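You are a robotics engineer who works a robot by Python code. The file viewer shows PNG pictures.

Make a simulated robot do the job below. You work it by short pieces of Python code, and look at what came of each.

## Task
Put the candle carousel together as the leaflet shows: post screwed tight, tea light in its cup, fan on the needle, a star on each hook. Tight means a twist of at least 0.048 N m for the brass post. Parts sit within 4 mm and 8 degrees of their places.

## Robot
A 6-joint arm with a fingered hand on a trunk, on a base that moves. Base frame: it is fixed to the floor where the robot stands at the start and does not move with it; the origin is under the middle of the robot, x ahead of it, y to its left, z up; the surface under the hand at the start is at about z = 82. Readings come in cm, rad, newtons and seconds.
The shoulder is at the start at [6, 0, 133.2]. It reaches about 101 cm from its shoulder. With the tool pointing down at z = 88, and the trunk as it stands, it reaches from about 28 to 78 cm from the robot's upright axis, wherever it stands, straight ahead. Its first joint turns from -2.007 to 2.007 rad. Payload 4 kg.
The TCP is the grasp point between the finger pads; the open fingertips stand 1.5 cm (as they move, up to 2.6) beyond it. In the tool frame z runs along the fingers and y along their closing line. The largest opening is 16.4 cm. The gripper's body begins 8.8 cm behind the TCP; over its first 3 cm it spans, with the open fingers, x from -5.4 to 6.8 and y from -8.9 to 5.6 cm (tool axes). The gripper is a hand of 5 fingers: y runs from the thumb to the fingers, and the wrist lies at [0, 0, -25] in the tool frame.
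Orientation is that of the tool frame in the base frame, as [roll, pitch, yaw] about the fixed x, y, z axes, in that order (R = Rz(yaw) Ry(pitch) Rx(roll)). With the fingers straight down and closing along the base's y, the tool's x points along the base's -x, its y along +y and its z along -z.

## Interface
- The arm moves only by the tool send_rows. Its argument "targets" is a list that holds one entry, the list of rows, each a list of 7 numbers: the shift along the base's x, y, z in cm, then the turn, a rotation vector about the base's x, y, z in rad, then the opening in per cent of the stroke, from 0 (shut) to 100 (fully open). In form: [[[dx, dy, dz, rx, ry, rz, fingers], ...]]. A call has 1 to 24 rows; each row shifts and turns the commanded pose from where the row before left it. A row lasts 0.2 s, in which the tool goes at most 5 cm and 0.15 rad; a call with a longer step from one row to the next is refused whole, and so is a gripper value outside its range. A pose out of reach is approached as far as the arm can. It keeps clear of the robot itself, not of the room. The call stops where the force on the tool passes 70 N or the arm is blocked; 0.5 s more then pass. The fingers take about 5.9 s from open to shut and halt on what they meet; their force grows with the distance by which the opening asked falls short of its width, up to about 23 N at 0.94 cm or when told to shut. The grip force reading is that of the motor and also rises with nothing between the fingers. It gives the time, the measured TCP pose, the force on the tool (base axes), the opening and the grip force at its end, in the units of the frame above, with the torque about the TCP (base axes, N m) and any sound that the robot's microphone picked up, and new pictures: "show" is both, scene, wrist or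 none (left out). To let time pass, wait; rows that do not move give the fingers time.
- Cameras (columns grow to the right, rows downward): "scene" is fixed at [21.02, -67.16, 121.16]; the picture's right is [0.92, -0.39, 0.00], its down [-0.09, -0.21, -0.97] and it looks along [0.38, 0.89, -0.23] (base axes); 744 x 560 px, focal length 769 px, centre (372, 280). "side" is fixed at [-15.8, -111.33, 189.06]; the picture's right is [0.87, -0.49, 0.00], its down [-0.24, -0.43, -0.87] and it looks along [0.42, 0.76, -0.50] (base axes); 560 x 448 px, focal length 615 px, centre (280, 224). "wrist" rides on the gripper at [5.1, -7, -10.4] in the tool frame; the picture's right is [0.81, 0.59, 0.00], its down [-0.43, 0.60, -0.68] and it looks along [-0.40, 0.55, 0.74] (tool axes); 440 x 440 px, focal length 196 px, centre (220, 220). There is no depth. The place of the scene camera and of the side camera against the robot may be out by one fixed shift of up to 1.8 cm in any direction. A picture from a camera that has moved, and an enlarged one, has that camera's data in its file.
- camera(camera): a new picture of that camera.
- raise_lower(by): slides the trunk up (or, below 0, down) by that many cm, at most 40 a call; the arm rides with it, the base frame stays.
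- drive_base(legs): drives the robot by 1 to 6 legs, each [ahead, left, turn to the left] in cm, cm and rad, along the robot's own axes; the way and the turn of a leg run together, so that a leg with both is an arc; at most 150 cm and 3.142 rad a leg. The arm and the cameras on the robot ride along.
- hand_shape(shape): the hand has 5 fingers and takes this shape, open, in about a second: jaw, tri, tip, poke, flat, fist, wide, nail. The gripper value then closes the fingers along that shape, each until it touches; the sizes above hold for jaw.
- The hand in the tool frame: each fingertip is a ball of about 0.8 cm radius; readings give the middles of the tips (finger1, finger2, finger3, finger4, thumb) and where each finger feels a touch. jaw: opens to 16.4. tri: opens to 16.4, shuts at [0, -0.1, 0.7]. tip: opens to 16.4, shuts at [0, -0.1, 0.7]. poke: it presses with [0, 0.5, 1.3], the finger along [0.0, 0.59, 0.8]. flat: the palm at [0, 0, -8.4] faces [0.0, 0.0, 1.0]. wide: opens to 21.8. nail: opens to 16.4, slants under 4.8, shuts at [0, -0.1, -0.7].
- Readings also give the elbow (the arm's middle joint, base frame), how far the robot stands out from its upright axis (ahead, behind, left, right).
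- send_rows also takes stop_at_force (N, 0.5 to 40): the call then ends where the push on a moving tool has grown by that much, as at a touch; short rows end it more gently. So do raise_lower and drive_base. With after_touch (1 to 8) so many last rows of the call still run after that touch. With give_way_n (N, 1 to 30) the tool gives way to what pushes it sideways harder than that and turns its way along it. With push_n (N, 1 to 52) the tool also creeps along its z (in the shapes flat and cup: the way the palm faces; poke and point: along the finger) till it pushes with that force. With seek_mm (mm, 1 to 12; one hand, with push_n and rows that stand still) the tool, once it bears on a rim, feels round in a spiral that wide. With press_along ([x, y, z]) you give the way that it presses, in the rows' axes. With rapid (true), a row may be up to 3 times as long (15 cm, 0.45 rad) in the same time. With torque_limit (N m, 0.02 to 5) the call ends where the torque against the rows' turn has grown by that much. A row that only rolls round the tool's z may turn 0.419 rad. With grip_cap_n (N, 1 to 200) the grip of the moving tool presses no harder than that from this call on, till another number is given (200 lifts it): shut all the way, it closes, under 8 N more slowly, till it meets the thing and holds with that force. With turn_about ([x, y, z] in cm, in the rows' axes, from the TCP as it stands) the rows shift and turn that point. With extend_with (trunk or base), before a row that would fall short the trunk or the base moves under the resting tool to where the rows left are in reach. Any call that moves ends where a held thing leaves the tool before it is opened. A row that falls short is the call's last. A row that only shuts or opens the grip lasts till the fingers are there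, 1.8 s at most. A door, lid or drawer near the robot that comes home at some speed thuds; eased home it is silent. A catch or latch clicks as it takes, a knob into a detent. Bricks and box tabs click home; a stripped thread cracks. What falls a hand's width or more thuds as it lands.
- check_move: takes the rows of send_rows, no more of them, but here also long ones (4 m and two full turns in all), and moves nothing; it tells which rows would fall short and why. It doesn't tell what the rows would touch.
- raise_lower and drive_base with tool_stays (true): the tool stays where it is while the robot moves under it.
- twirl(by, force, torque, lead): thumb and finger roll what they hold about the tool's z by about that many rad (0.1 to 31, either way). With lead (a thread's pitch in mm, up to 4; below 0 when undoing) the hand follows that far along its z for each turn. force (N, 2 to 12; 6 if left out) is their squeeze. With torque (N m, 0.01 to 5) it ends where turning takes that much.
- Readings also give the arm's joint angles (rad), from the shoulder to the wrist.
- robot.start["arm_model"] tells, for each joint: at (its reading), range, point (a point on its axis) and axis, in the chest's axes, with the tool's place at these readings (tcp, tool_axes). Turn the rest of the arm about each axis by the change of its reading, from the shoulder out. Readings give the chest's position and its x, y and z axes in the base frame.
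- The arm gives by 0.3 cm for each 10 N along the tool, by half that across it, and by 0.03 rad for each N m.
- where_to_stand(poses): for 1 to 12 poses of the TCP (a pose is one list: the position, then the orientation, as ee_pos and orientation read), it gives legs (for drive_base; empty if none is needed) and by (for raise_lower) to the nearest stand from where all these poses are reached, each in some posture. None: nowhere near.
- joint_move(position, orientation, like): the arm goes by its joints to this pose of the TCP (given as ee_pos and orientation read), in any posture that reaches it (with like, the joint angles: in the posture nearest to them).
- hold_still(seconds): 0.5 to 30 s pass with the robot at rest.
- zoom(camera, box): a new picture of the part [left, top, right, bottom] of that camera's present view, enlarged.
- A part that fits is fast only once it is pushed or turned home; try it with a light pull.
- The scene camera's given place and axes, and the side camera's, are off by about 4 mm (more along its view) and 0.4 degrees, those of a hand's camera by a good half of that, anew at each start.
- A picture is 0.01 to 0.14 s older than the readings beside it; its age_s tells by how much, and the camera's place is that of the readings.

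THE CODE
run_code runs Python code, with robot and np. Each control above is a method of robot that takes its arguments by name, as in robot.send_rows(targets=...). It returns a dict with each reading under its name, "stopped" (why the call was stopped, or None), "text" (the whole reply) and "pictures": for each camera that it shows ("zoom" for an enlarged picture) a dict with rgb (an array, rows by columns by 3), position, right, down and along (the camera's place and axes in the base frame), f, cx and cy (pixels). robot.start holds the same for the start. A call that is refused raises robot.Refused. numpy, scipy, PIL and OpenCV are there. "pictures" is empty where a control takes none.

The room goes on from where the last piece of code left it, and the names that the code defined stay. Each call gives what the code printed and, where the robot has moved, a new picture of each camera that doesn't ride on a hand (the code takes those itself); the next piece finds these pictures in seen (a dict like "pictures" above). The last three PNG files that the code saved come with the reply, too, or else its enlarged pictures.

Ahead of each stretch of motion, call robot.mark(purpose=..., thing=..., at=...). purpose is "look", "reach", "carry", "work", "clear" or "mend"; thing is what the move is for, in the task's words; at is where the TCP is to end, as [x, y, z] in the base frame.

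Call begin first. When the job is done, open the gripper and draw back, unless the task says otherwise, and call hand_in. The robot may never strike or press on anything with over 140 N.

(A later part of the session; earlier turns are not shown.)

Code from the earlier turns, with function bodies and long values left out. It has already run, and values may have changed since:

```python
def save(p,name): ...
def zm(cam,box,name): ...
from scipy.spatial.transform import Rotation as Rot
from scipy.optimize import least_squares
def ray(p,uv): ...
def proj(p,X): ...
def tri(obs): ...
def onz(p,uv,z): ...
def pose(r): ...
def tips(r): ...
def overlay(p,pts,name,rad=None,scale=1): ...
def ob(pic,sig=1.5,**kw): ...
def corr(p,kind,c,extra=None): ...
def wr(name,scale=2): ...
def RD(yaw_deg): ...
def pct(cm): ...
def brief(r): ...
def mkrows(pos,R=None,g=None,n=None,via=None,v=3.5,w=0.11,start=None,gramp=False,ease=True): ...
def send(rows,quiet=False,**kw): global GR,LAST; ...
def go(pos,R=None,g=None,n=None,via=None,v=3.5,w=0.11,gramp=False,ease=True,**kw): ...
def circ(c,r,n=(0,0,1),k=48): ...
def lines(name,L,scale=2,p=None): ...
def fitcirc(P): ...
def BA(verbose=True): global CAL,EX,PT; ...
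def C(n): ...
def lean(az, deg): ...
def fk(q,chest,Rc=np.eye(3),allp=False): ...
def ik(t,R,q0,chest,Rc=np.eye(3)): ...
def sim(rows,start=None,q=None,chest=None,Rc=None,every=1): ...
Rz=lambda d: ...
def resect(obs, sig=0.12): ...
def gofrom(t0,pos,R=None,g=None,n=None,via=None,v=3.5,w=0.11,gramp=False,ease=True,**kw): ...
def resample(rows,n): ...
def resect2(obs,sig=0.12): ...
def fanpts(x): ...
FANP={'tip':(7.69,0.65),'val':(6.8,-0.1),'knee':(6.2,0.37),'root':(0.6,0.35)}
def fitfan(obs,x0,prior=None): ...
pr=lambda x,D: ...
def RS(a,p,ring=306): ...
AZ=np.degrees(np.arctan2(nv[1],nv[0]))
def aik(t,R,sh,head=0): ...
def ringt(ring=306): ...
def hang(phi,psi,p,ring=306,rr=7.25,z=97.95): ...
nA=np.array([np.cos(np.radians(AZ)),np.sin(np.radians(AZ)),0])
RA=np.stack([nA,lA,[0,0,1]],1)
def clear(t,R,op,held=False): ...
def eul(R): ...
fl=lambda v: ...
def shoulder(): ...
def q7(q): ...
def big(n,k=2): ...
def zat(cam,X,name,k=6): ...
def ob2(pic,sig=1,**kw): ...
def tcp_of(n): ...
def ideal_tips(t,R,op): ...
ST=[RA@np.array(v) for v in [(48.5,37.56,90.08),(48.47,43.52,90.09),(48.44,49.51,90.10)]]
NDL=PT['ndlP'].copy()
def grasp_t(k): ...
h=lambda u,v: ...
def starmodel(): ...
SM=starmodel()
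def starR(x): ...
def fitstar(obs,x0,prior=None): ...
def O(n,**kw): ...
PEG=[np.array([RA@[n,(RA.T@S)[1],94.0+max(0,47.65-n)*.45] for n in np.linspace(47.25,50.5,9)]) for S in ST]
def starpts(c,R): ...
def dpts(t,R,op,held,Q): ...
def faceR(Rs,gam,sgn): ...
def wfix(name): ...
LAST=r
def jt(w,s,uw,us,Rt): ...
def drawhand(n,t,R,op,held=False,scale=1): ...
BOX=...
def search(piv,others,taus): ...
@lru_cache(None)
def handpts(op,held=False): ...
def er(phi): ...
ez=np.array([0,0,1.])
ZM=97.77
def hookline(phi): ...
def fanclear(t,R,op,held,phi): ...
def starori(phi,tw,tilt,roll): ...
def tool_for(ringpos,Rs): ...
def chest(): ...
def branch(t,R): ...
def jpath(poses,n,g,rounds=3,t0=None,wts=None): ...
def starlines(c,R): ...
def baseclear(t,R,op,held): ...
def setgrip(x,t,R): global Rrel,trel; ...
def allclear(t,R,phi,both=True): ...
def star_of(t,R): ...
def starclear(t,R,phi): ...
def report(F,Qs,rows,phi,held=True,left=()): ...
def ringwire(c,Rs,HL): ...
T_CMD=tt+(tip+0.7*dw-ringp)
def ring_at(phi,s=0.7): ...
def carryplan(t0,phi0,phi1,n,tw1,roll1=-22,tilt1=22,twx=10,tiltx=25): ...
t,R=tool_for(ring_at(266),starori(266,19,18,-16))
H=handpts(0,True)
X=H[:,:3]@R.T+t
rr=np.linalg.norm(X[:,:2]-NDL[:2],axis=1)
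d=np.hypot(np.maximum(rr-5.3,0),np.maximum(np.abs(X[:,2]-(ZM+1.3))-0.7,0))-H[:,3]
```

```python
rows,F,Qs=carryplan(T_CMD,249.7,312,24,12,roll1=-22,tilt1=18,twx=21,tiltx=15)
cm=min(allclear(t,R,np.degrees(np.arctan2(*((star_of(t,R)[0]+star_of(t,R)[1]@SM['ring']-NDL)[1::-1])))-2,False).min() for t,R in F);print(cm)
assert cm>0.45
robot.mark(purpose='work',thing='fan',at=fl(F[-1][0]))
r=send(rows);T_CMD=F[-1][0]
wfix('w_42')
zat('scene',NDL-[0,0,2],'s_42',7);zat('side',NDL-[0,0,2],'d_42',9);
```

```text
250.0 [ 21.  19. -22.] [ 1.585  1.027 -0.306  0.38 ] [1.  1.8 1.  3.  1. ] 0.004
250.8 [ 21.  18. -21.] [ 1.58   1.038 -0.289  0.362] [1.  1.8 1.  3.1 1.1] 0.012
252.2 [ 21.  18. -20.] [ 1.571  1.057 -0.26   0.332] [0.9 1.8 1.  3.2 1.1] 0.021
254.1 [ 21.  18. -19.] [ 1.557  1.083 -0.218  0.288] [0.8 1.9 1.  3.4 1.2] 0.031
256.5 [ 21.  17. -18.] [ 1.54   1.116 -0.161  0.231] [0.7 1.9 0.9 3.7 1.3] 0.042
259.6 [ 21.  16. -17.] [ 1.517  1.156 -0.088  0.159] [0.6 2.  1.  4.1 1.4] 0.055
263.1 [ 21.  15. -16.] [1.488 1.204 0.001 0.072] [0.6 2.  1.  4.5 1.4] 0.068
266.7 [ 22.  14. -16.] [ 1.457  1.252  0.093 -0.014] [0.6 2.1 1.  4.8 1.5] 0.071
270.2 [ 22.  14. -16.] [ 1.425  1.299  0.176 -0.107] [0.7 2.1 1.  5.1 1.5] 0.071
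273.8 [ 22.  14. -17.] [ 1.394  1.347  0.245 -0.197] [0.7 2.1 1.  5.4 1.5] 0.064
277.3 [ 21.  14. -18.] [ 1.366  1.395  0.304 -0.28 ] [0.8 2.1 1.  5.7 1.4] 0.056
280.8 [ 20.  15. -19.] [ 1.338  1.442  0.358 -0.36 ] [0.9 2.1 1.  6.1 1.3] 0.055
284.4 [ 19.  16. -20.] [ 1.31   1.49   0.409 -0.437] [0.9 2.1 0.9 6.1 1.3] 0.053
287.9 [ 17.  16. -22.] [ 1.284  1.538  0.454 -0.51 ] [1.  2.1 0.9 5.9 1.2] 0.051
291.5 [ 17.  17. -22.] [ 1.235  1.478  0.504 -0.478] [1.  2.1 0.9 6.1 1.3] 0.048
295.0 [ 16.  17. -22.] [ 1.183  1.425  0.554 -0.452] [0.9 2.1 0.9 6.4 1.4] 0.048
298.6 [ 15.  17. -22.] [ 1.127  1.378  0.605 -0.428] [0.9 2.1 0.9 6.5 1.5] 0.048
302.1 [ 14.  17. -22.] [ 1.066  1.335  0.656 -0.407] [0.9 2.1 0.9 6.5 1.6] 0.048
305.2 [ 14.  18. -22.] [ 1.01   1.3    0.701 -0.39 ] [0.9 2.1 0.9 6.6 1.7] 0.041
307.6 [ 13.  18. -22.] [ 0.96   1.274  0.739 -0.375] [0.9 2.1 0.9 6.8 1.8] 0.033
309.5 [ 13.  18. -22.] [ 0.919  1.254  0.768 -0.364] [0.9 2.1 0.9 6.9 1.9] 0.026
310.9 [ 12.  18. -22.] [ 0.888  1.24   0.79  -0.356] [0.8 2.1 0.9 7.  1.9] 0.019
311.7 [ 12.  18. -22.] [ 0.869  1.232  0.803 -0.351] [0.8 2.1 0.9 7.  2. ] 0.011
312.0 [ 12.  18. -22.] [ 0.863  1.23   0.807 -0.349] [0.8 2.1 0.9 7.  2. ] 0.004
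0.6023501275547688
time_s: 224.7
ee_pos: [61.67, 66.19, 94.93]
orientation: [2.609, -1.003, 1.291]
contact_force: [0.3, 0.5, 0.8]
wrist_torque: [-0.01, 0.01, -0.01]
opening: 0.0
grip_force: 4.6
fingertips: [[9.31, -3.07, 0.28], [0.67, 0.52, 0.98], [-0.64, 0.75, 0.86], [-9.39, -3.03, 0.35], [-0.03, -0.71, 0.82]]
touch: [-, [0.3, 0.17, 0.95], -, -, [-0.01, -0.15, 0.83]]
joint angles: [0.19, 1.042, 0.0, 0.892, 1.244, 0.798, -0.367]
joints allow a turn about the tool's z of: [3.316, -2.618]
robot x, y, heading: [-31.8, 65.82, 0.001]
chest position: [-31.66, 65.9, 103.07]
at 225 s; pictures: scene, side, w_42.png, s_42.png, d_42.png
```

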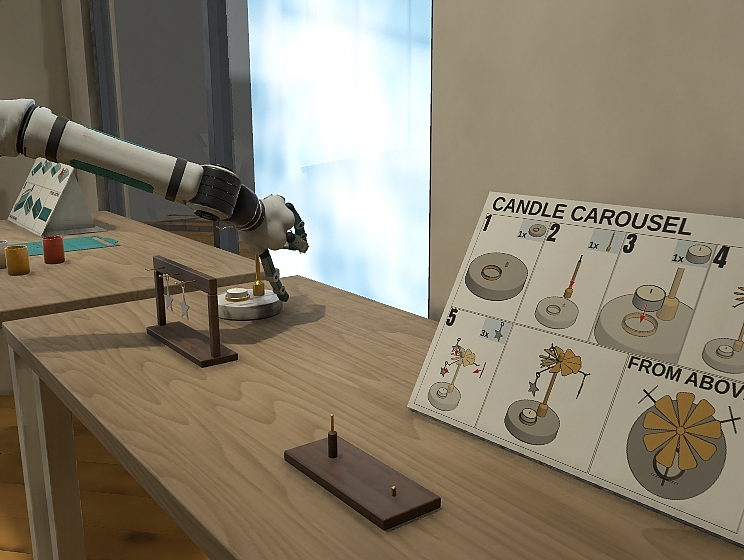

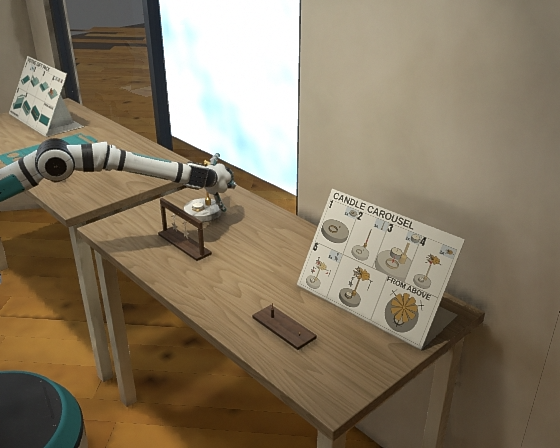

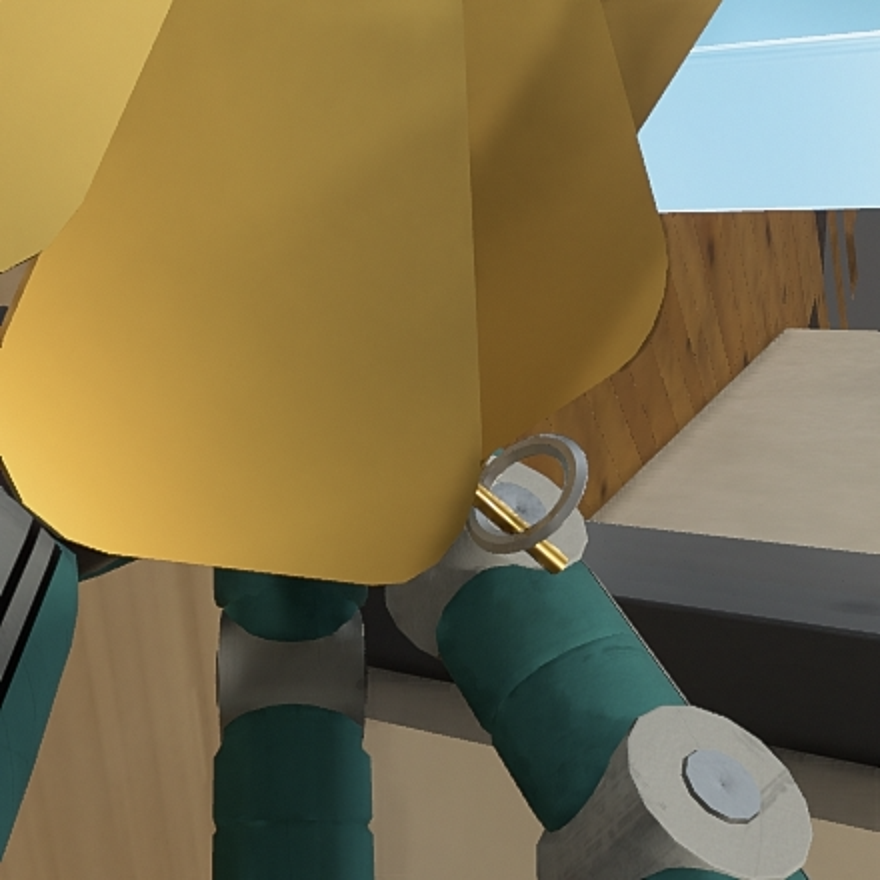

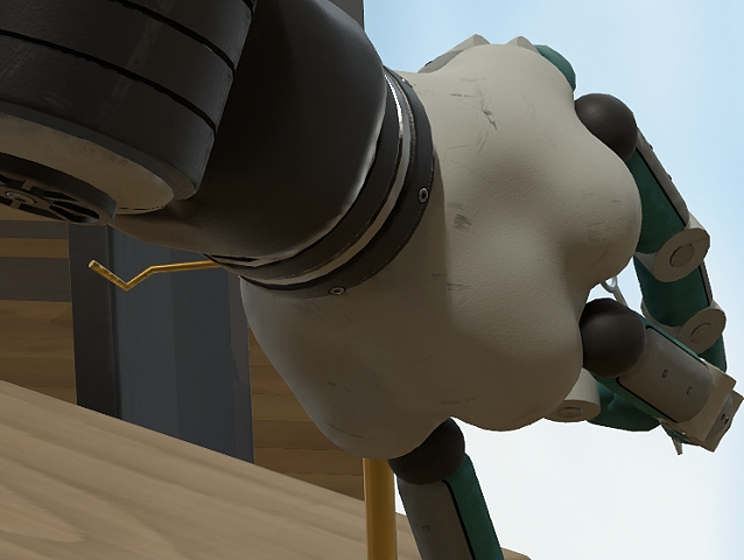

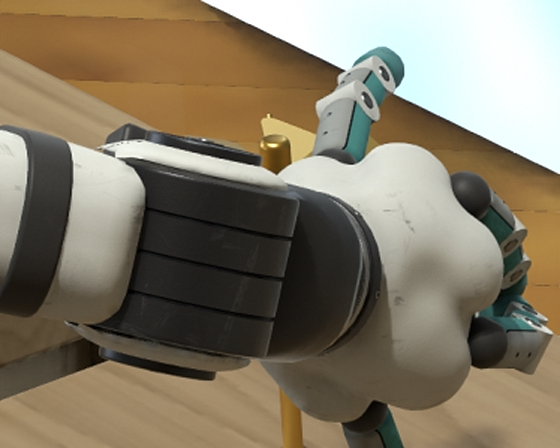

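```python
X=onz(C('s_42'),(92,263),98.42);print('next hook ray',X)
def hook_az(n,uv,k,guess):
    f=lambda x:proj(C(n),np.r_[NDL[:2],x[1]]+er(x[0])*FANP[k][0])-np.array(uv)
    return least_squares(f,[guess,98]).x
print(hook_az('s_42',(92,263),'tip',190),hook_az('s_42',(127,288),'val',190))
phi=309
def densestar(c,R):
    o=np.array([SM[k] for k in 'nUL L nL BL nB BR nR R nUR'.split()]+[[0,0,1.89],SM['nUL']])*[0,1,1]
    return np.vstack([np.vstack([np.linspace(a,b,4) for a,b in zip(o[:-1],o[1:])])@R.T+c,starpts(c,R)])
def hung(phi,tw):
    Rs=starori(phi,tw,0,0);return densestar(hookline(phi)[4]-4.03*ez,Rs)
R=pose(LAST)[1]
trl=T_CMD-0.22*er(phi)-0.33*ez-0.15*er(phi+90)
def relclear(t,R,op,phi,tw,others=()):
    return np.r_[dpts(t,R,op,False,np.vstack([hung(phi,tw)]+list(others))),fanclear(t,R,op,False,phi),clear(t,R,op)[0],baseclear(t,R,op,False)]
for op in (2.0,3.0,3.6,4.2): print(op,relclear(trl,R,op,phi,12))
out=[]
for da in range(-40,61,10):
    for el in range(-10,41,10):
        d=er(phi-90+da)*np.cos(np.radians(el))+ez*np.sin(np.radians(el))
        c=np.min([relclear(trl+s*d,R,4.0,phi,12) for s in np.arange(0.5,4.6,.5)],0);out.append((round(c.min(),2),da,el,c))
for o in sorted(out,key=lambda o:-o[0])[:8]: print(o)
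```

```text
next hook ray [48.485 70.509 98.42 ]
[189.023  98.434] [189.355  97.71 ]
2.0 [-0.354  1.082  1.814  1.125  6.581  1.494]
3.0 [0.129 1.088 1.814 1.356 6.581 1.494]
3.6 [0.424 1.091 1.814 1.512 6.581 1.494]
4.2 [0.721 1.096 1.814 1.68  6.581 1.494]
(np.float64(0.79), -10, -10, array([0.788, 1.267, 0.859, 1.02 , 4.726, 1.162]))
(np.float64(0.79), -10, 0, array([0.792, 1.316, 1.443, 0.872, 5.385, 1.578]))
(np.float64(0.72), 0, 20, array([0.717, 1.196, 1.882, 0.875, 6.617, 1.657]))
(np.float64(0.71), 0, -10, array([0.707, 1.319, 0.996, 1.281, 4.862, 1.162]))
(np.float64(0.71), 0, 0, array([0.71 , 1.344, 1.592, 1.2  , 5.512, 1.661]))
(np.float64(0.71), 0, 10, array([0.713, 1.273, 1.817, 1.065, 6.235, 1.661]))
(np.float64(0.69), -10, 10, array([0.794, 1.245, 1.728, 0.685, 6.117, 1.578]))
(np.float64(0.68), 0, 30, array([0.722, 0.946, 1.945, 0.68 , 6.702, 1.651]))
at 225 s; pictures: none, as the robot has not moved
```

```python
robot.mark(purpose='carry',thing='first star',at=fl(trl))
r=gofrom(T_CMD,trl,None,None,n=3,quiet=True)
dr=er(phi-90+3)*np.cos(.2)+ez*np.sin(.2)
robot.mark(purpose='clear',thing='first star',at=fl(trl+4.5*dr))
r=send([[0,0,0,0,0,0,pct(3.8)]]);T_CMD=trl
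wfix('w_43');wr('w_43a')
zat('scene',NDL-[0,0,3]+4*er(phi),'s_43',8);
```

```text
time_s: 227.4
ee_pos: [61.46, 66.24, 94.58]
orientation: [2.61, -1.002, 1.293]
contact_force: [-1.5, 0.6, 0.6]
mean force: [-0.11, -0.08, -0.03]
wrist_torque: [0.0, 0.03, 0.0]
opening: 3.76
grip_force: 0.1
fingertips: [[11.3, -3.62, -1.05], [1.56, 2.2, 0.69], [-1.62, 2.14, 0.7], [-11.18, -3.6, -1.11], [-0.04, -2.7, 0.69]]
joint angles: [0.19, 1.033, 0.0, 0.918, 1.26, 0.792, -0.389]
joints allow a turn about the tool's z of: [3.316, -2.618]
robot x, y, heading: [-31.8, 65.82, 0.001]
chest position: [-31.66, 65.9, 103.07]
at 227 s; pictures: scene, side, w_43.png, w_43a.png, s_43.png
```

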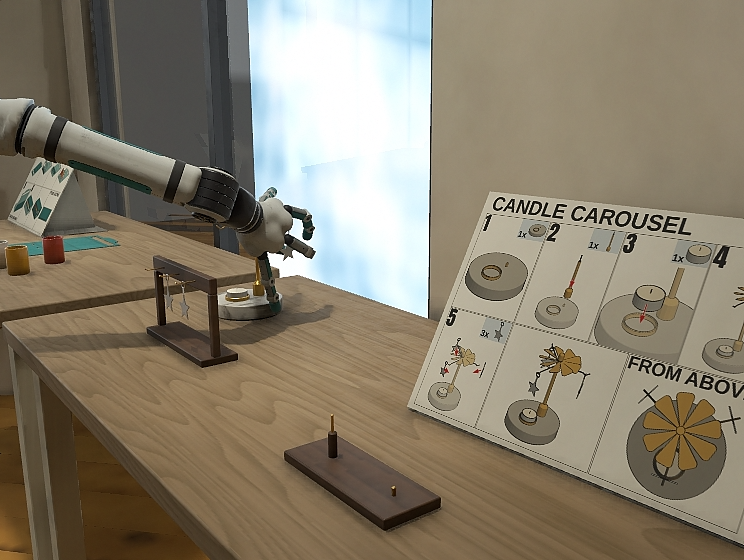

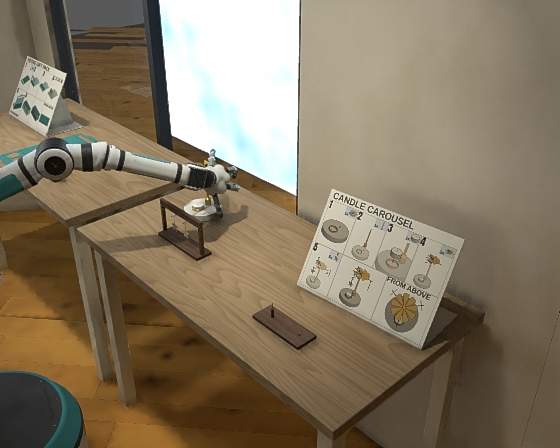

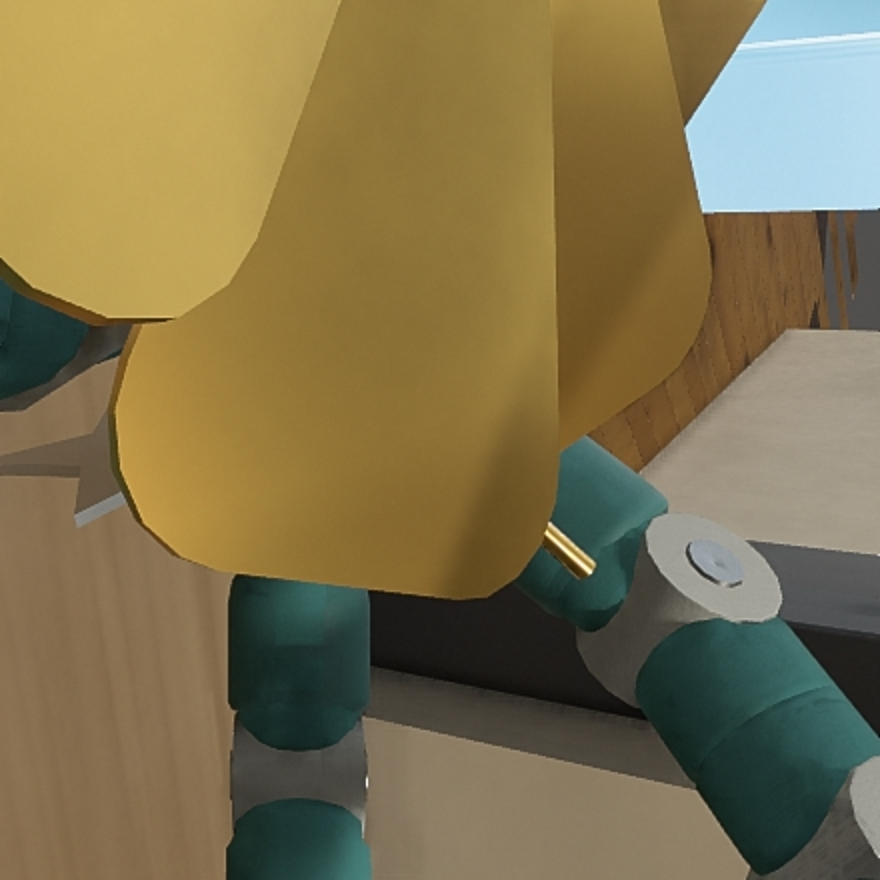

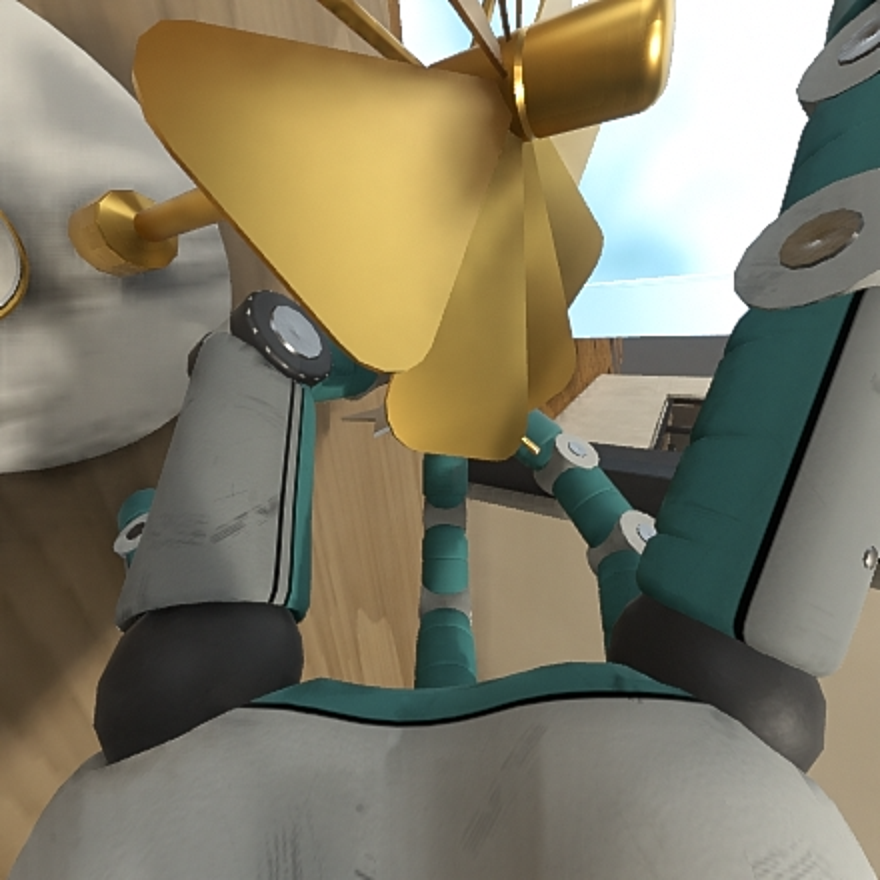

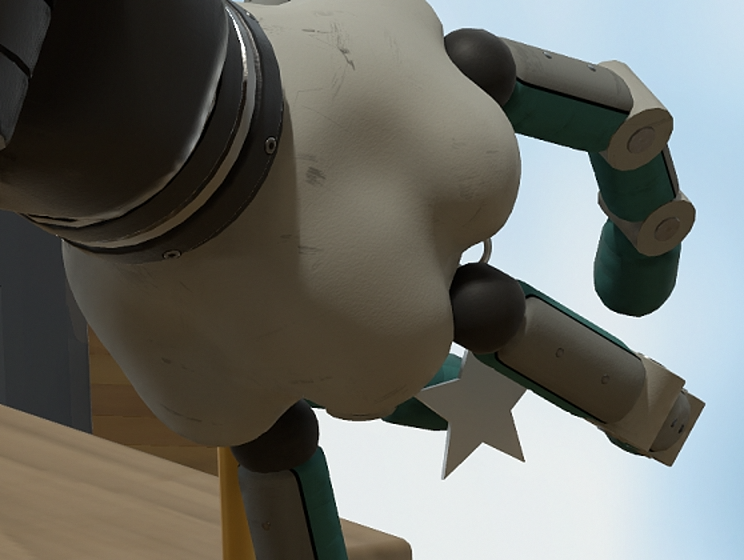

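```python
def pickpose(k,tau,gam,nplane=47.85,slide=0.25):
    Rs=Rot.from_euler('Z',AZ+tau,degrees=True).as_matrix();R=faceR(Rs,gam,-1)
    s=RA.T@ST[k];c=RA@[nplane,s[1],s[2]]-slide*Rs[:,1]
    return c-0.78*R[:,2]+0.08*R[:,1],R
def pickclear(t,R,op,k,left):
    return np.r_[dpts(t,R,op,False,densestar(ST[k],RA)),clear(t,R,op)[[0,3]],dpts(t,R,op,False,np.vstack(PEG+[densestar(ST[j],RA) for j in left]))]
out=[]
for tau in (48,52):
  for gam in (-42,-38,-33):
    t,R=pickpose(1,tau,gam)
    for op in (2.8,3.4,4.0):
      for fw in (0,.3):
        t2=t-fw*nA
        print(tau,gam,op,fw,np.round(pickclear(t2,R,op,1,[0]),2))
```

```text
48 -42 2.8 0 [-0.03  0.34  1.1  -0.83]
48 -42 2.8 0.3 [-0.31  0.64  1.1  -0.78]
48 -42 3.4 0 [ 0.18  0.22  1.1  -0.78]
48 -42 3.4 0.3 [-0.1   0.52  1.1  -0.79]
48 -42 4.0 0 [ 0.42  0.1   1.1  -0.74]
48 -42 4.0 0.3 [ 0.15  0.4   1.1  -0.78]
48 -38 2.8 0 [-0.01  0.18  1.78 -0.59]
48 -38 2.8 0.3 [-0.3   0.48  1.78 -0.58]
48 -38 3.4 0 [ 0.2   0.06  1.78 -0.67]
48 -38 3.4 0.3 [-0.09  0.35  1.78 -0.63]
48 -38 4.0 0 [ 0.43 -0.07  1.78 -0.71]
48 -38 4.0 0.3 [ 0.15  0.23  1.78 -0.74]
48 -33 2.8 0 [ 0.01 -0.07  2.67 -0.4 ]
48 -33 2.8 0.3 [-0.28  0.23  2.67 -0.42]
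48 -33 3.4 0 [ 0.21 -0.16  2.67 -0.52]
48 -33 3.4 0.3 [-0.08  0.14  2.67 -0.52]
48 -33 4.0 0 [ 0.45 -0.26  2.67 -0.62]
48 -33 4.0 0.3 [ 0.16  0.04  2.67 -0.6 ]
52 -42 2.8 0 [-0.14  0.66  1.1  -0.83]
52 -42 2.8 0.3 [-0.42  0.96  1.1  -0.78]
52 -42 3.4 0 [ 0.08  0.55  1.1  -0.78]
52 -42 3.4 0.3 [-0.19  0.85  1.1  -0.77]
52 -42 4.0 0 [ 0.33  0.44  1.1  -0.71]
52 -42 4.0 0.3 [ 0.07  0.74  1.1  -0.75]
52 -38 2.8 0 [-0.13  0.5   1.78 -0.67]
52 -38 2.8 0.3 [-0.41  0.8   1.78 -0.65]
52 -38 3.4 0 [ 0.09  0.38  1.78 -0.74]
52 -38 3.4 0.3 [-0.19  0.68  1.78 -0.7 ]
52 -38 4.0 0 [ 0.33  0.27  1.78 -0.77]
52 -38 4.0 0.3 [ 0.07  0.57  1.78 -0.81]
52 -33 2.8 0 [-0.11  0.29  2.67 -0.51]
52 -33 2.8 0.3 [-0.4   0.59  2.67 -0.52]
52 -33 3.4 0 [ 0.1   0.18  2.67 -0.63]
52 -33 3.4 0.3 [-0.18  0.48  2.67 -0.62]
52 -33 4.0 0 [ 0.34  0.07  2.67 -0.73]
52 -33 4.0 0.3 [ 0.08  0.37  2.67 -0.7 ]
at 227 s; pictures: none, as the robot has not moved
```

```python
import itertools,time
PEGD=np.vstack([np.vstack([np.linspace(a,b,3) for a,b in zip(P[:-1],P[1:])]) for P in PEG])
def qclear(t,R,op,held,extra):
    H=handpts(op,held);X=H[:,:3]@R.T+t;rad=H[:,3];Y=X@RA
    rack=min((np.linalg.norm(np.maximum(np.abs(Y-c@RA)-h_,0),axis=1)-rad).min() for c,h_ in BOX)
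    dn=np.maximum(np.maximum(47.23-Y[:,0],Y[:,0]-50.5),0);zz=94+np.clip(47.65-Y[:,0],0,.42)*.45
    peg=min((np.sqrt(dn**2+(Y[:,1]-l)**2+(Y[:,2]-zz)**2)-rad).min() for l in (37.55,43.52,49.51))-.1
    st=(np.linalg.norm(X[:90,None]-extra[None],axis=2)-rad[:90,None]).min()-.1 if extra is not None else 9
    return np.array([rack,peg,(X[:,2]-rad).min()-82.02,st])
S0p=starpts(ST[0],RA);t0=time.time();out=[]
for sgn,tau,sw,gam,gu in itertools.product((1,-1),range(20,66,5),(-30,-20,-10,0,10,20,30,40),range(-70,1,5),(-0.3,0.4)):
    al=np.degrees(np.arccos(np.cos(np.radians(tau))*np.cos(np.radians(sw))))
    if al>60.5: continue
    Rs=Rot.from_euler('ZY',[AZ+tau,-sw],degrees=True).as_matrix();c=RA@[47.8,43.52,94.1]-Rs@[0,0,4.0-gu];R=faceR(Rs,gam,sgn);t=c-.75*R[:,2]
    cl=np.minimum(qclear(t,R,1.5,False,S0p),qclear(t,R,0,True,S0p))
    if cl.min()>0: out.append((round(float(cl.min()),2),sgn,tau,sw,gam,gu,round(al),np.round(cl,1)))
print(time.time()-t0,len(out))
for sgn in (1,-1):
    for sw in (-20,-10,0,10,20,30,40):
        for o in sorted([o for o in out if o[1]==sgn and o[3]==sw],key=lambda o:-o[0])[:3]: print(o)
```

```text
1.5660221576690674 127
(0.25, 1, 55, -20, -45, 0.4, 57, array([0.3, 0.5, 2.8, 2.1]))
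(0.22, 1, 50, -20, -50, 0.4, 53, array([0.3, 0.2, 2.1, 2.3]))
(0.19, 1, 55, -20, -45, -0.3, 57, array([0.4, 0.2, 2.1, 2. ]))
(0.71, 1, 55, -10, -50, 0.4, 56, array([0.7, 0.8, 1. , 2.2]))
(0.39, 1, 55, -10, -45, -0.3, 56, array([0.4, 0.7, 1. , 2.2]))
(0.33, 1, 50, -10, -50, 0.4, 51, array([0.3, 0.8, 1. , 2.3]))
(0.71, 1, 60, 0, -45, 0.4, 60, array([0.7, 1.1, 0.9, 2.3]))
(0.47, 1, 55, 0, -45, 0.4, 55, array([0.5, 1.1, 0.9, 2.4]))
(0.43, 1, 60, 0, -40, 0.4, 60, array([0.4, 1. , 1.8, 2.2]))
(0.43, 1, 55, 10, -45, 0.4, 56, array([0.4, 1. , 0.5, 2.2]))
(0.27, 1, 50, 10, -45, 0.4, 51, array([0.3, 0.7, 0.5, 1.9]))
(0.07, 1, 45, 10, -45, 0.4, 46, array([0.1, 0.4, 0.5, 1.7]))
(0.28, -1, 60, 0, -15, 0.4, 60, array([0.3, 0.4, 5.6, 1.2]))
(0.21, -1, 60, 0, -20, 0.4, 60, array([0.6, 0.2, 4.9, 1.6]))
(0.18, -1, 55, 0, -20, 0.4, 55, array([0.2, 0.3, 4.9, 1.7]))
(0.6, -1, 55, 10, -25, 0.4, 56, array([0.6, 0.6, 4.7, 1.9]))
(0.43, -1, 50, 10, -30, 0.4, 51, array([0.4, 0.5, 4. , 2.1]))
(0.38, -1, 55, 10, -30, 0.4, 56, array([0.7, 0.4, 4. , 2. ]))
(0.63, -1, 55, 20, -35, 0.4, 57, array([0.6, 0.7, 4.3, 2.3]))
(0.55, -1, 55, 20, -30, 0.4, 57, array([0.5, 0.9, 4.9, 2.1]))
(0.46, -1, 55, 20, -25, 0.4, 57, array([0.5, 1.1, 5.5, 1.9]))
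(0.45, -1, 55, 30, -45, 0.4, 60, array([0.5, 0.6, 4.1, 2.7]))
(0.41, -1, 55, 30, -40, 0.4, 60, array([0.4, 0.9, 4.8, 2.5]))
(0.37, -1, 55, 30, -35, 0.4, 60, array([0.4, 1.1, 5.3, 2.3]))
at 227 s; pictures: none, as the robot has not moved
```

```python
def pick2(k,tau,sw,gam,gu,nring=47.8,dl=0):
    Rs=Rot.from_euler('ZY',[AZ+tau,-sw],degrees=True).as_matrix();c=RA@[nring,(RA.T@ST[k])[1],94.1]-Rs@[0,dl,4.0-gu];R=faceR(Rs,gam,-1);return c-.8*R[:,2],R
def partclear(t,R,op,Q):
    H=handpts(op,False);X=H[:,:3]@R.T+t;d=(np.linalg.norm(X[:,None]-Q[None],axis=2)-H[:,3:4]).min(1)-.08
    return np.array([d[:18].min(),d[18:36].min(),d[36:54].min()])
DS=densestar(ST[1],RA);out=[]
for tau,sw,gam,op in itertools.product((50,53,56),(8,12,16,20),(-22,-26,-30,-34),(1.8,2.4)):
    t,R=pick2(1,tau,sw,gam,0.3)
    for da in (0,-20,-40):
        for el in (15,30):
            d=er(AZ+da)*np.cos(np.radians(el))-ez*np.sin(np.radians(el))
            c=np.min([np.r_[qclear(t-s*d,R,op,False,S0p),partclear(t-s*d,R,op,DS)[2]] for s in (0,.5,1,1.5,2,3)],0)
            out.append((round(float(min(c[:4].min(),c[4]+.25)),2),tau,sw,gam,op,da,el,np.round(c,2),np.round((ideal_tips(t,R,op)-ST[1])@RA,1).tolist()))
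for o in sorted(out,key=lambda o:-o[0])[:14]: print(o)
```

```text
(0.53, 56, 20, -30, 1.8, -20, 30, array([0.54, 0.71, 5.19, 1.99, 0.28]), [[-0.1, -0.6, 0.6], [-1.4, 0.6, -0.3], [0.8, 2.4, 1.2]])
(0.53, 56, 20, -34, 1.8, -20, 30, array([0.61, 0.56, 4.51, 2.11, 0.28]), [[-0.2, -0.6, 0.7], [-1.4, 0.6, -0.4], [0.8, 2.4, 1.2]])
(0.47, 56, 20, -26, 1.8, 0, 30, array([0.47, 0.98, 5.9 , 1.84, 0.22]), [[-0.1, -0.7, 0.6], [-1.4, 0.6, -0.2], [0.9, 2.4, 1.2]])
(0.47, 56, 20, -26, 1.8, -20, 15, array([0.47, 0.55, 5.9 , 1.84, 0.22]), [[-0.1, -0.7, 0.6], [-1.4, 0.6, -0.2], [0.9, 2.4, 1.2]])
(0.47, 56, 20, -26, 1.8, -20, 30, array([0.47, 0.86, 5.9 , 1.84, 0.29]), [[-0.1, -0.7, 0.6], [-1.4, 0.6, -0.2], [0.9, 2.4, 1.2]])
(0.46, 56, 20, -30, 1.8, 0, 30, array([0.54, 0.79, 5.19, 1.99, 0.21]), [[-0.1, -0.6, 0.6], [-1.4, 0.6, -0.3], [0.8, 2.4, 1.2]])
(0.46, 56, 20, -34, 1.8, 0, 30, array([0.61, 0.59, 4.51, 2.11, 0.21]), [[-0.2, -0.6, 0.7], [-1.4, 0.6, -0.4], [0.8, 2.4, 1.2]])
(0.46, 56, 20, -34, 2.4, 0, 15, array([0.46, 0.5 , 4.51, 1.91, 0.36]), [[-0.2, -0.9, 0.7], [-1.6, 0.5, -0.5], [1.0, 2.6, 1.3]])
(0.46, 56, 20, -34, 2.4, 0, 30, array([0.46, 0.5 , 4.51, 1.91, 0.48]), [[-0.2, -0.9, 0.7], [-1.6, 0.5, -0.5], [1.0, 2.6, 1.3]])
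(0.45, 53, 20, -34, 1.8, 0, 30, array([0.45, 0.63, 4.51, 2.16, 0.22]), [[-0.2, -0.7, 0.7], [-1.3, 0.6, -0.4], [1.0, 2.3, 1.2]])
(0.45, 53, 20, -34, 1.8, -20, 30, array([0.45, 0.59, 4.51, 2.16, 0.31]), [[-0.2, -0.7, 0.7], [-1.3, 0.6, -0.4], [1.0, 2.3, 1.2]])
(0.45, 56, 16, -30, 2.4, -20, 30, array([0.49, 0.45, 4.78, 1.75, 0.3 ]), [[-0.3, -1.1, 0.7], [-1.8, 0.3, -0.4], [0.9, 2.5, 1.1]])
(0.44, 56, 16, -30, 2.4, 0, 30, array([0.49, 0.51, 4.78, 1.75, 0.19]), [[-0.3, -1.1, 0.7], [-1.8, 0.3, -0.4], [0.9, 2.5, 1.1]])
(0.44, 56, 20, -34, 2.4, -20, 30, array([0.46, 0.44, 4.51, 1.91, 0.56]), [[-0.2, -0.9, 0.7], [-1.6, 0.5, -0.5], [1.0, 2.6, 1.3]])
at 227 s; pictures: none, as the robot has not moved
```

```python
tg2,Rg2=pick2(1,56,17,-31,0.25,47.8,0.2)
d2=er(AZ-20)*np.cos(np.radians(28))-ez*np.sin(np.radians(28))
for s in (3.5,3,2,1.5,1,.5,0): print(s,qclear(tg2-s*d2,Rg2,2.2,False,S0p),partclear(tg2-s*d2,Rg2,2.2,DS))
R=pose(LAST)[1]
back=mkrows(T_CMD+4.5*dr,None,pct(3.8),n=5,start=(T_CMD,R),ease=False)
wts=np.array([.35,.7,1,1.3,1.65])/5;back=[[*fl(4.5*dr*w),0,0,0,pct(3.8)] for w in wts]
t1=T_CMD+4.5*dr
poses=[(t1+3*dr+3.5*er(phi-30)+1*ez,R),(np.array([50,53,108.]),Rot.from_matrix([R,Rg2]).mean([.6,.4]).as_matrix()),(tg2-5*d2+11*ez,Rg2),(tg2-6*d2+1*ez,Rg2),(tg2-3*d2,Rg2)]
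rows,F,Qs=jpath(poses,19,[pct(3.8)]*4+[pct(2.2)]*15,t0=t1)
report(F,Qs,rows,phi,False,[0,1]);print([round(dpts(a,b,3.8,False,hung(phi,12)),1) for a,b in F[:8]])
print(robot.check_move(targets=[back+rows])['text'])
```

```text
3.5 [3.012 0.812 6.301 4.41 ] [2.068 3.458 2.279]
3 [2.618 0.62  6.066 3.997] [1.663 3.04  1.823]
2 [1.867 0.501 5.597 3.207] [0.852 2.175 0.98 ]
1.5 [1.489 0.589 5.362 2.821] [0.462 1.778 0.629]
1 [1.113 0.621 5.127 2.439] [0.053 1.347 0.365]
0.5 [0.74  0.591 4.893 2.06 ] [-0.378  0.946  0.253]
0 [0.373 0.608 4.658 1.699] [-0.753  0.566  0.343]
[58.254 62.925 95.823] [ 1.298  0.829 -0.478] fan 2.2 rack 6.4 base 3.0 pegs 7.9 star  0.5 0.0
[57.865 61.506 96.244] [ 1.289  0.85  -0.478] fan 3.2 rack 5.9 base 3.4 pegs 7.5 star  1.5 0.0
[57.102 59.375 97.216] [ 1.267  0.873 -0.452] fan 4.4 rack 5.5 base 4.4 pegs 7.4 star  2.5 0.019
[55.966 57.492 99.117] [ 1.222  0.868 -0.354] fan 5.8 rack 6.2 base 6.5 pegs 7.8 star  2.9 0.076
[ 54.591  56.052 101.476] [ 1.164  0.843 -0.211] fan 7.9 rack 5.6 base 9.2 pegs 7.3 star  3.1 0.11
[ 53.092  54.975 103.738] [ 1.105  0.811 -0.06 ] fan 9.7 rack 4.2 base 11.8 pegs 5.8 star  2.9 0.116
[ 51.209  54.315 105.373] [1.035 0.78  0.108] fan 11.3 rack 2.3 base 13.9 pegs 4.0 star  2.6 0.127
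[ 49.025  54.048 106.269] [0.955 0.751 0.287] fan 12.6 rack 2.2 base 15.4 pegs 3.6 star  2.4 0.132
[ 46.67   54.008 106.659] [0.871 0.725 0.468] fan 13.7 rack 3.4 base 16.5 pegs 4.7 star  2.4 0.132
[ 44.197  54.135 106.615] [0.784 0.702 0.651] fan 14.8 rack 5.0 base 17.3 pegs 5.3 star  2.5 0.13
[ 41.638  54.354 106.267] [0.695 0.68  0.833] fan 15.9 rack 6.8 base 17.7 pegs 5.8 star  2.6 0.127
[ 39.017  54.572 105.686] [0.607 0.658 1.014] fan 17.1 rack 8.1 base 17.8 pegs 7.1 star  2.7 0.124
[ 36.372  54.735 104.797] [0.525 0.628 1.188] fan 18.1 rack 7.8 base 17.5 pegs 8.1 star  2.8 0.121
[ 33.791  54.901 103.227] [0.46  0.584 1.339] fan 19.1 rack 7.9 base 16.5 pegs 7.1 star  3.0 0.112
[ 32.012  55.095 100.001] [0.467 0.506 1.381] fan 19.0 rack 6.2 base 13.5 pegs 5.3 star  3.7 0.067
[31.796 55.029 96.443] [0.542 0.428 1.296] fan 18.1 rack 4.7 base 10.0 pegs 2.7 star  3.6 0.005
[32.439 54.835 94.044] [0.59  0.381 1.244] fan 17.5 rack 3.9 base 7.6 pegs 1.6 star  2.5 0.006
[33.483 54.706 92.938] [0.609 0.365 1.227] fan 16.9 rack 2.9 base 6.4 pegs 0.8 star  1.5 0.001
[33.843 54.665 92.578] [0.615 0.36  1.221] fan 16.7 rack 2.6 base 6.1 pegs 0.6 star  0.5 0.0
[np.float64(1.5), np.float64(1.5), np.float64(2.3), np.float64(4.4), np.float64(7.1), np.float64(9.6), np.float64(12.0), np.float64(14.2)]
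every row is in reach
fingertips at the last pose, as now bent (base frame): [[42.6, 52.9, 100.0], [34.5, 51.9, 92.1], [32.1, 53.3, 90.5], [25.7, 62.7, 88.9], [34.9, 57.0, 92.7]]
at 227 s; pictures: scene, side
```

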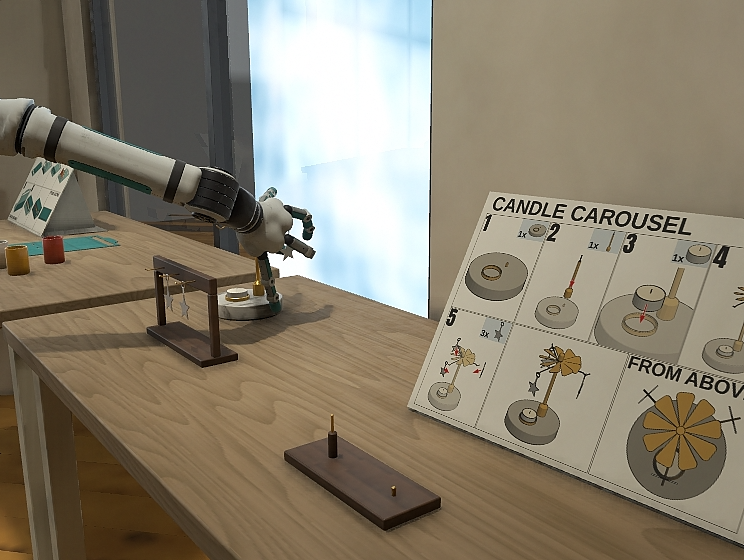

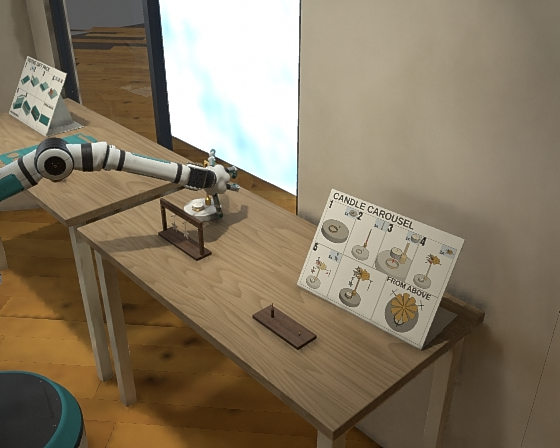

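```python
r=gofrom(T_CMD,t1,None,pct(3.8),n=6);T_CMD=t1
wr('w_44')
zat('scene',NDL-[0,0,3]+3*er(phi),'s_44',7);
```

```text
time_s: 229.0
ee_pos: [58.21, 63.43, 95.52]
orientation: [2.61, -1.002, 1.293]
contact_force: [0.0, 0.3, 0.0]
wrist_torque: [-0.05, -0.01, -0.01]
opening: 3.77
grip_force: 0.1
fingertips: [[11.26, -3.71, -1.11], [1.56, 2.2, 0.69], [-1.62, 2.14, 0.7], [-11.36, -3.61, -1.13], [-0.04, -2.7, 0.69]]
joint angles: [0.241, 0.927, 0.0, 1.087, 1.312, 0.819, -0.492]
joints allow a turn about the tool's z of: [3.491, -2.443]
robot x, y, heading: [-31.8, 65.82, 0.001]
chest position: [-31.7, 65.83, 103.01]
at 229 s; pictures: scene, side, w_44.png, s_44.png
```

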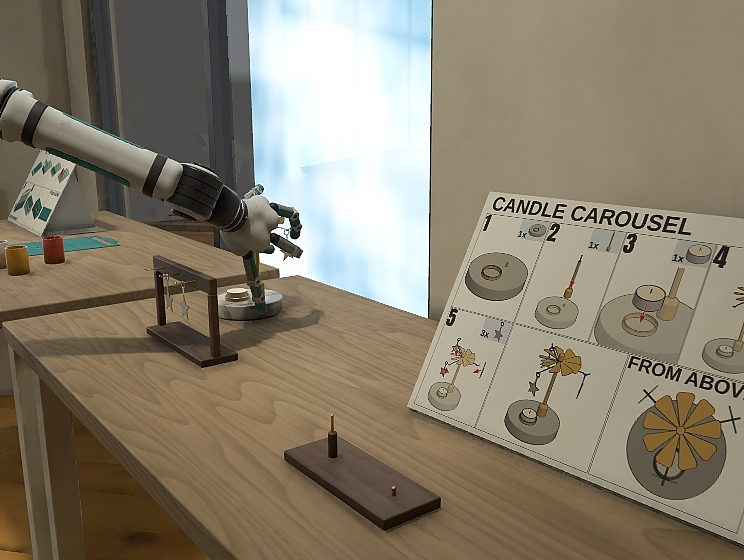

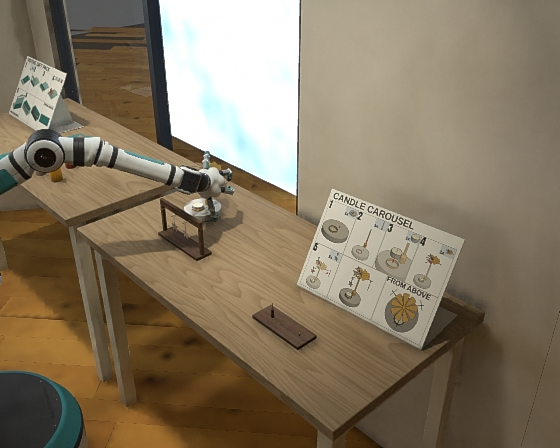

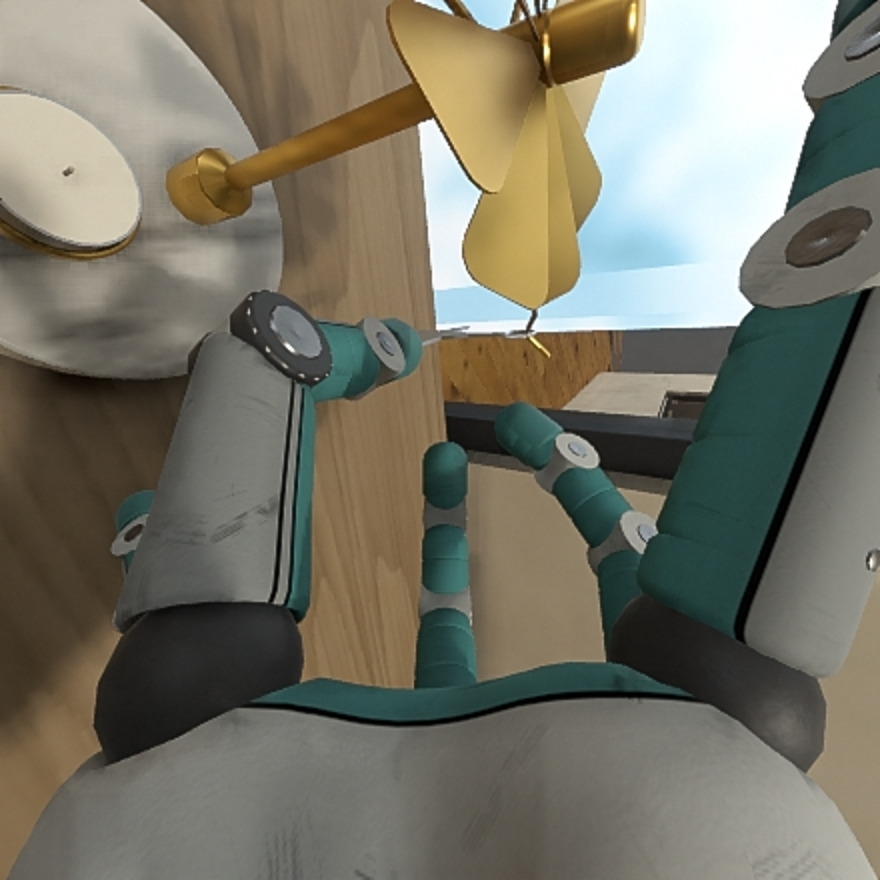

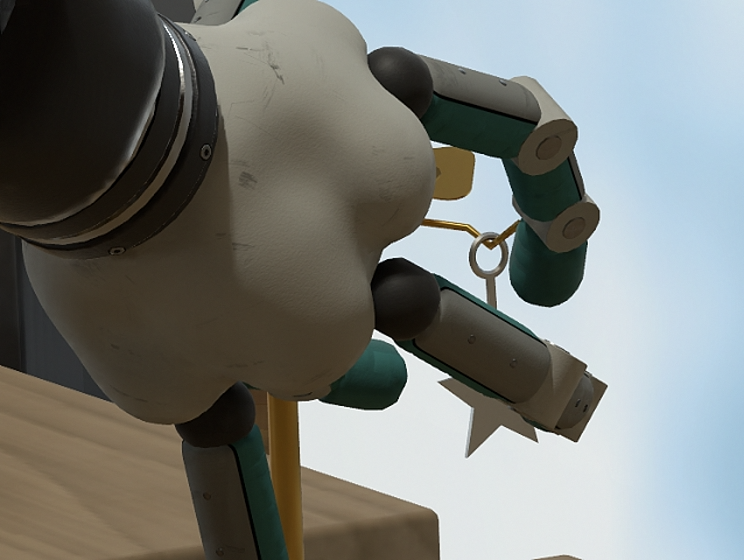

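```python
tg2=tg2-0.1*nA
R=pose(LAST)[1]
poses=[(t1+3*dr+3.5*er(phi-30)+1*ez,R),(np.array([50,53,109.]),Rot.from_matrix([R,Rg2]).mean([.6,.4]).as_matrix()),(tg2-5*d2+11*ez,Rg2),(tg2-6.5*d2+1*ez,Rg2),(tg2-3.8*d2,Rg2)]
rows,F,Qs=jpath(poses,22,[pct(3.8)]*4+[pct(2.2)]*18,t0=t1)
print(min(qclear(a,b,2.2,False,S0p).min() for a,b in F),max(np.linalg.norm(w[3:6]) for w in rows))
robot.mark(purpose='reach',thing='second star',at=fl(tg2))
r=send(rows)
zat('wrist',ST[1]+[0,0,2.5],'w_45',2)
zat('scene',ST[1]+[-1,0,2],'s_45',8)
zat('scene',NDL-[0,0,3],'s_45b',8);
```

```text
0.9867297364420994 0.11545022487259604
time_s: 233.8
ee_pos: [32.82, 54.62, 92.86]
orientation: [-2.806, -0.517, -0.531]
contact_force: [0.2, -0.3, 0.3]
wrist_torque: [0.0, 0.02, -0.03]
opening: 2.26
grip_force: 0.0
fingertips: [[11.25, -3.71, -1.01], [1.14, 1.42, 0.57], [-1.12, 1.57, 0.63], [-11.17, -3.6, -0.99], [0.01, -1.8, 0.62]]
joint angles: [0.272, 0.253, 0.0, 2.011, 0.611, 0.361, 1.22]
joints allow a turn about the tool's z of: [1.745, -4.189]
robot x, y, heading: [-31.8, 65.82, 0.001]
chest position: [-31.9, 65.84, 103.05]
at 234 s; pictures: scene, side, w_45.png, s_45.png, s_45b.png
```

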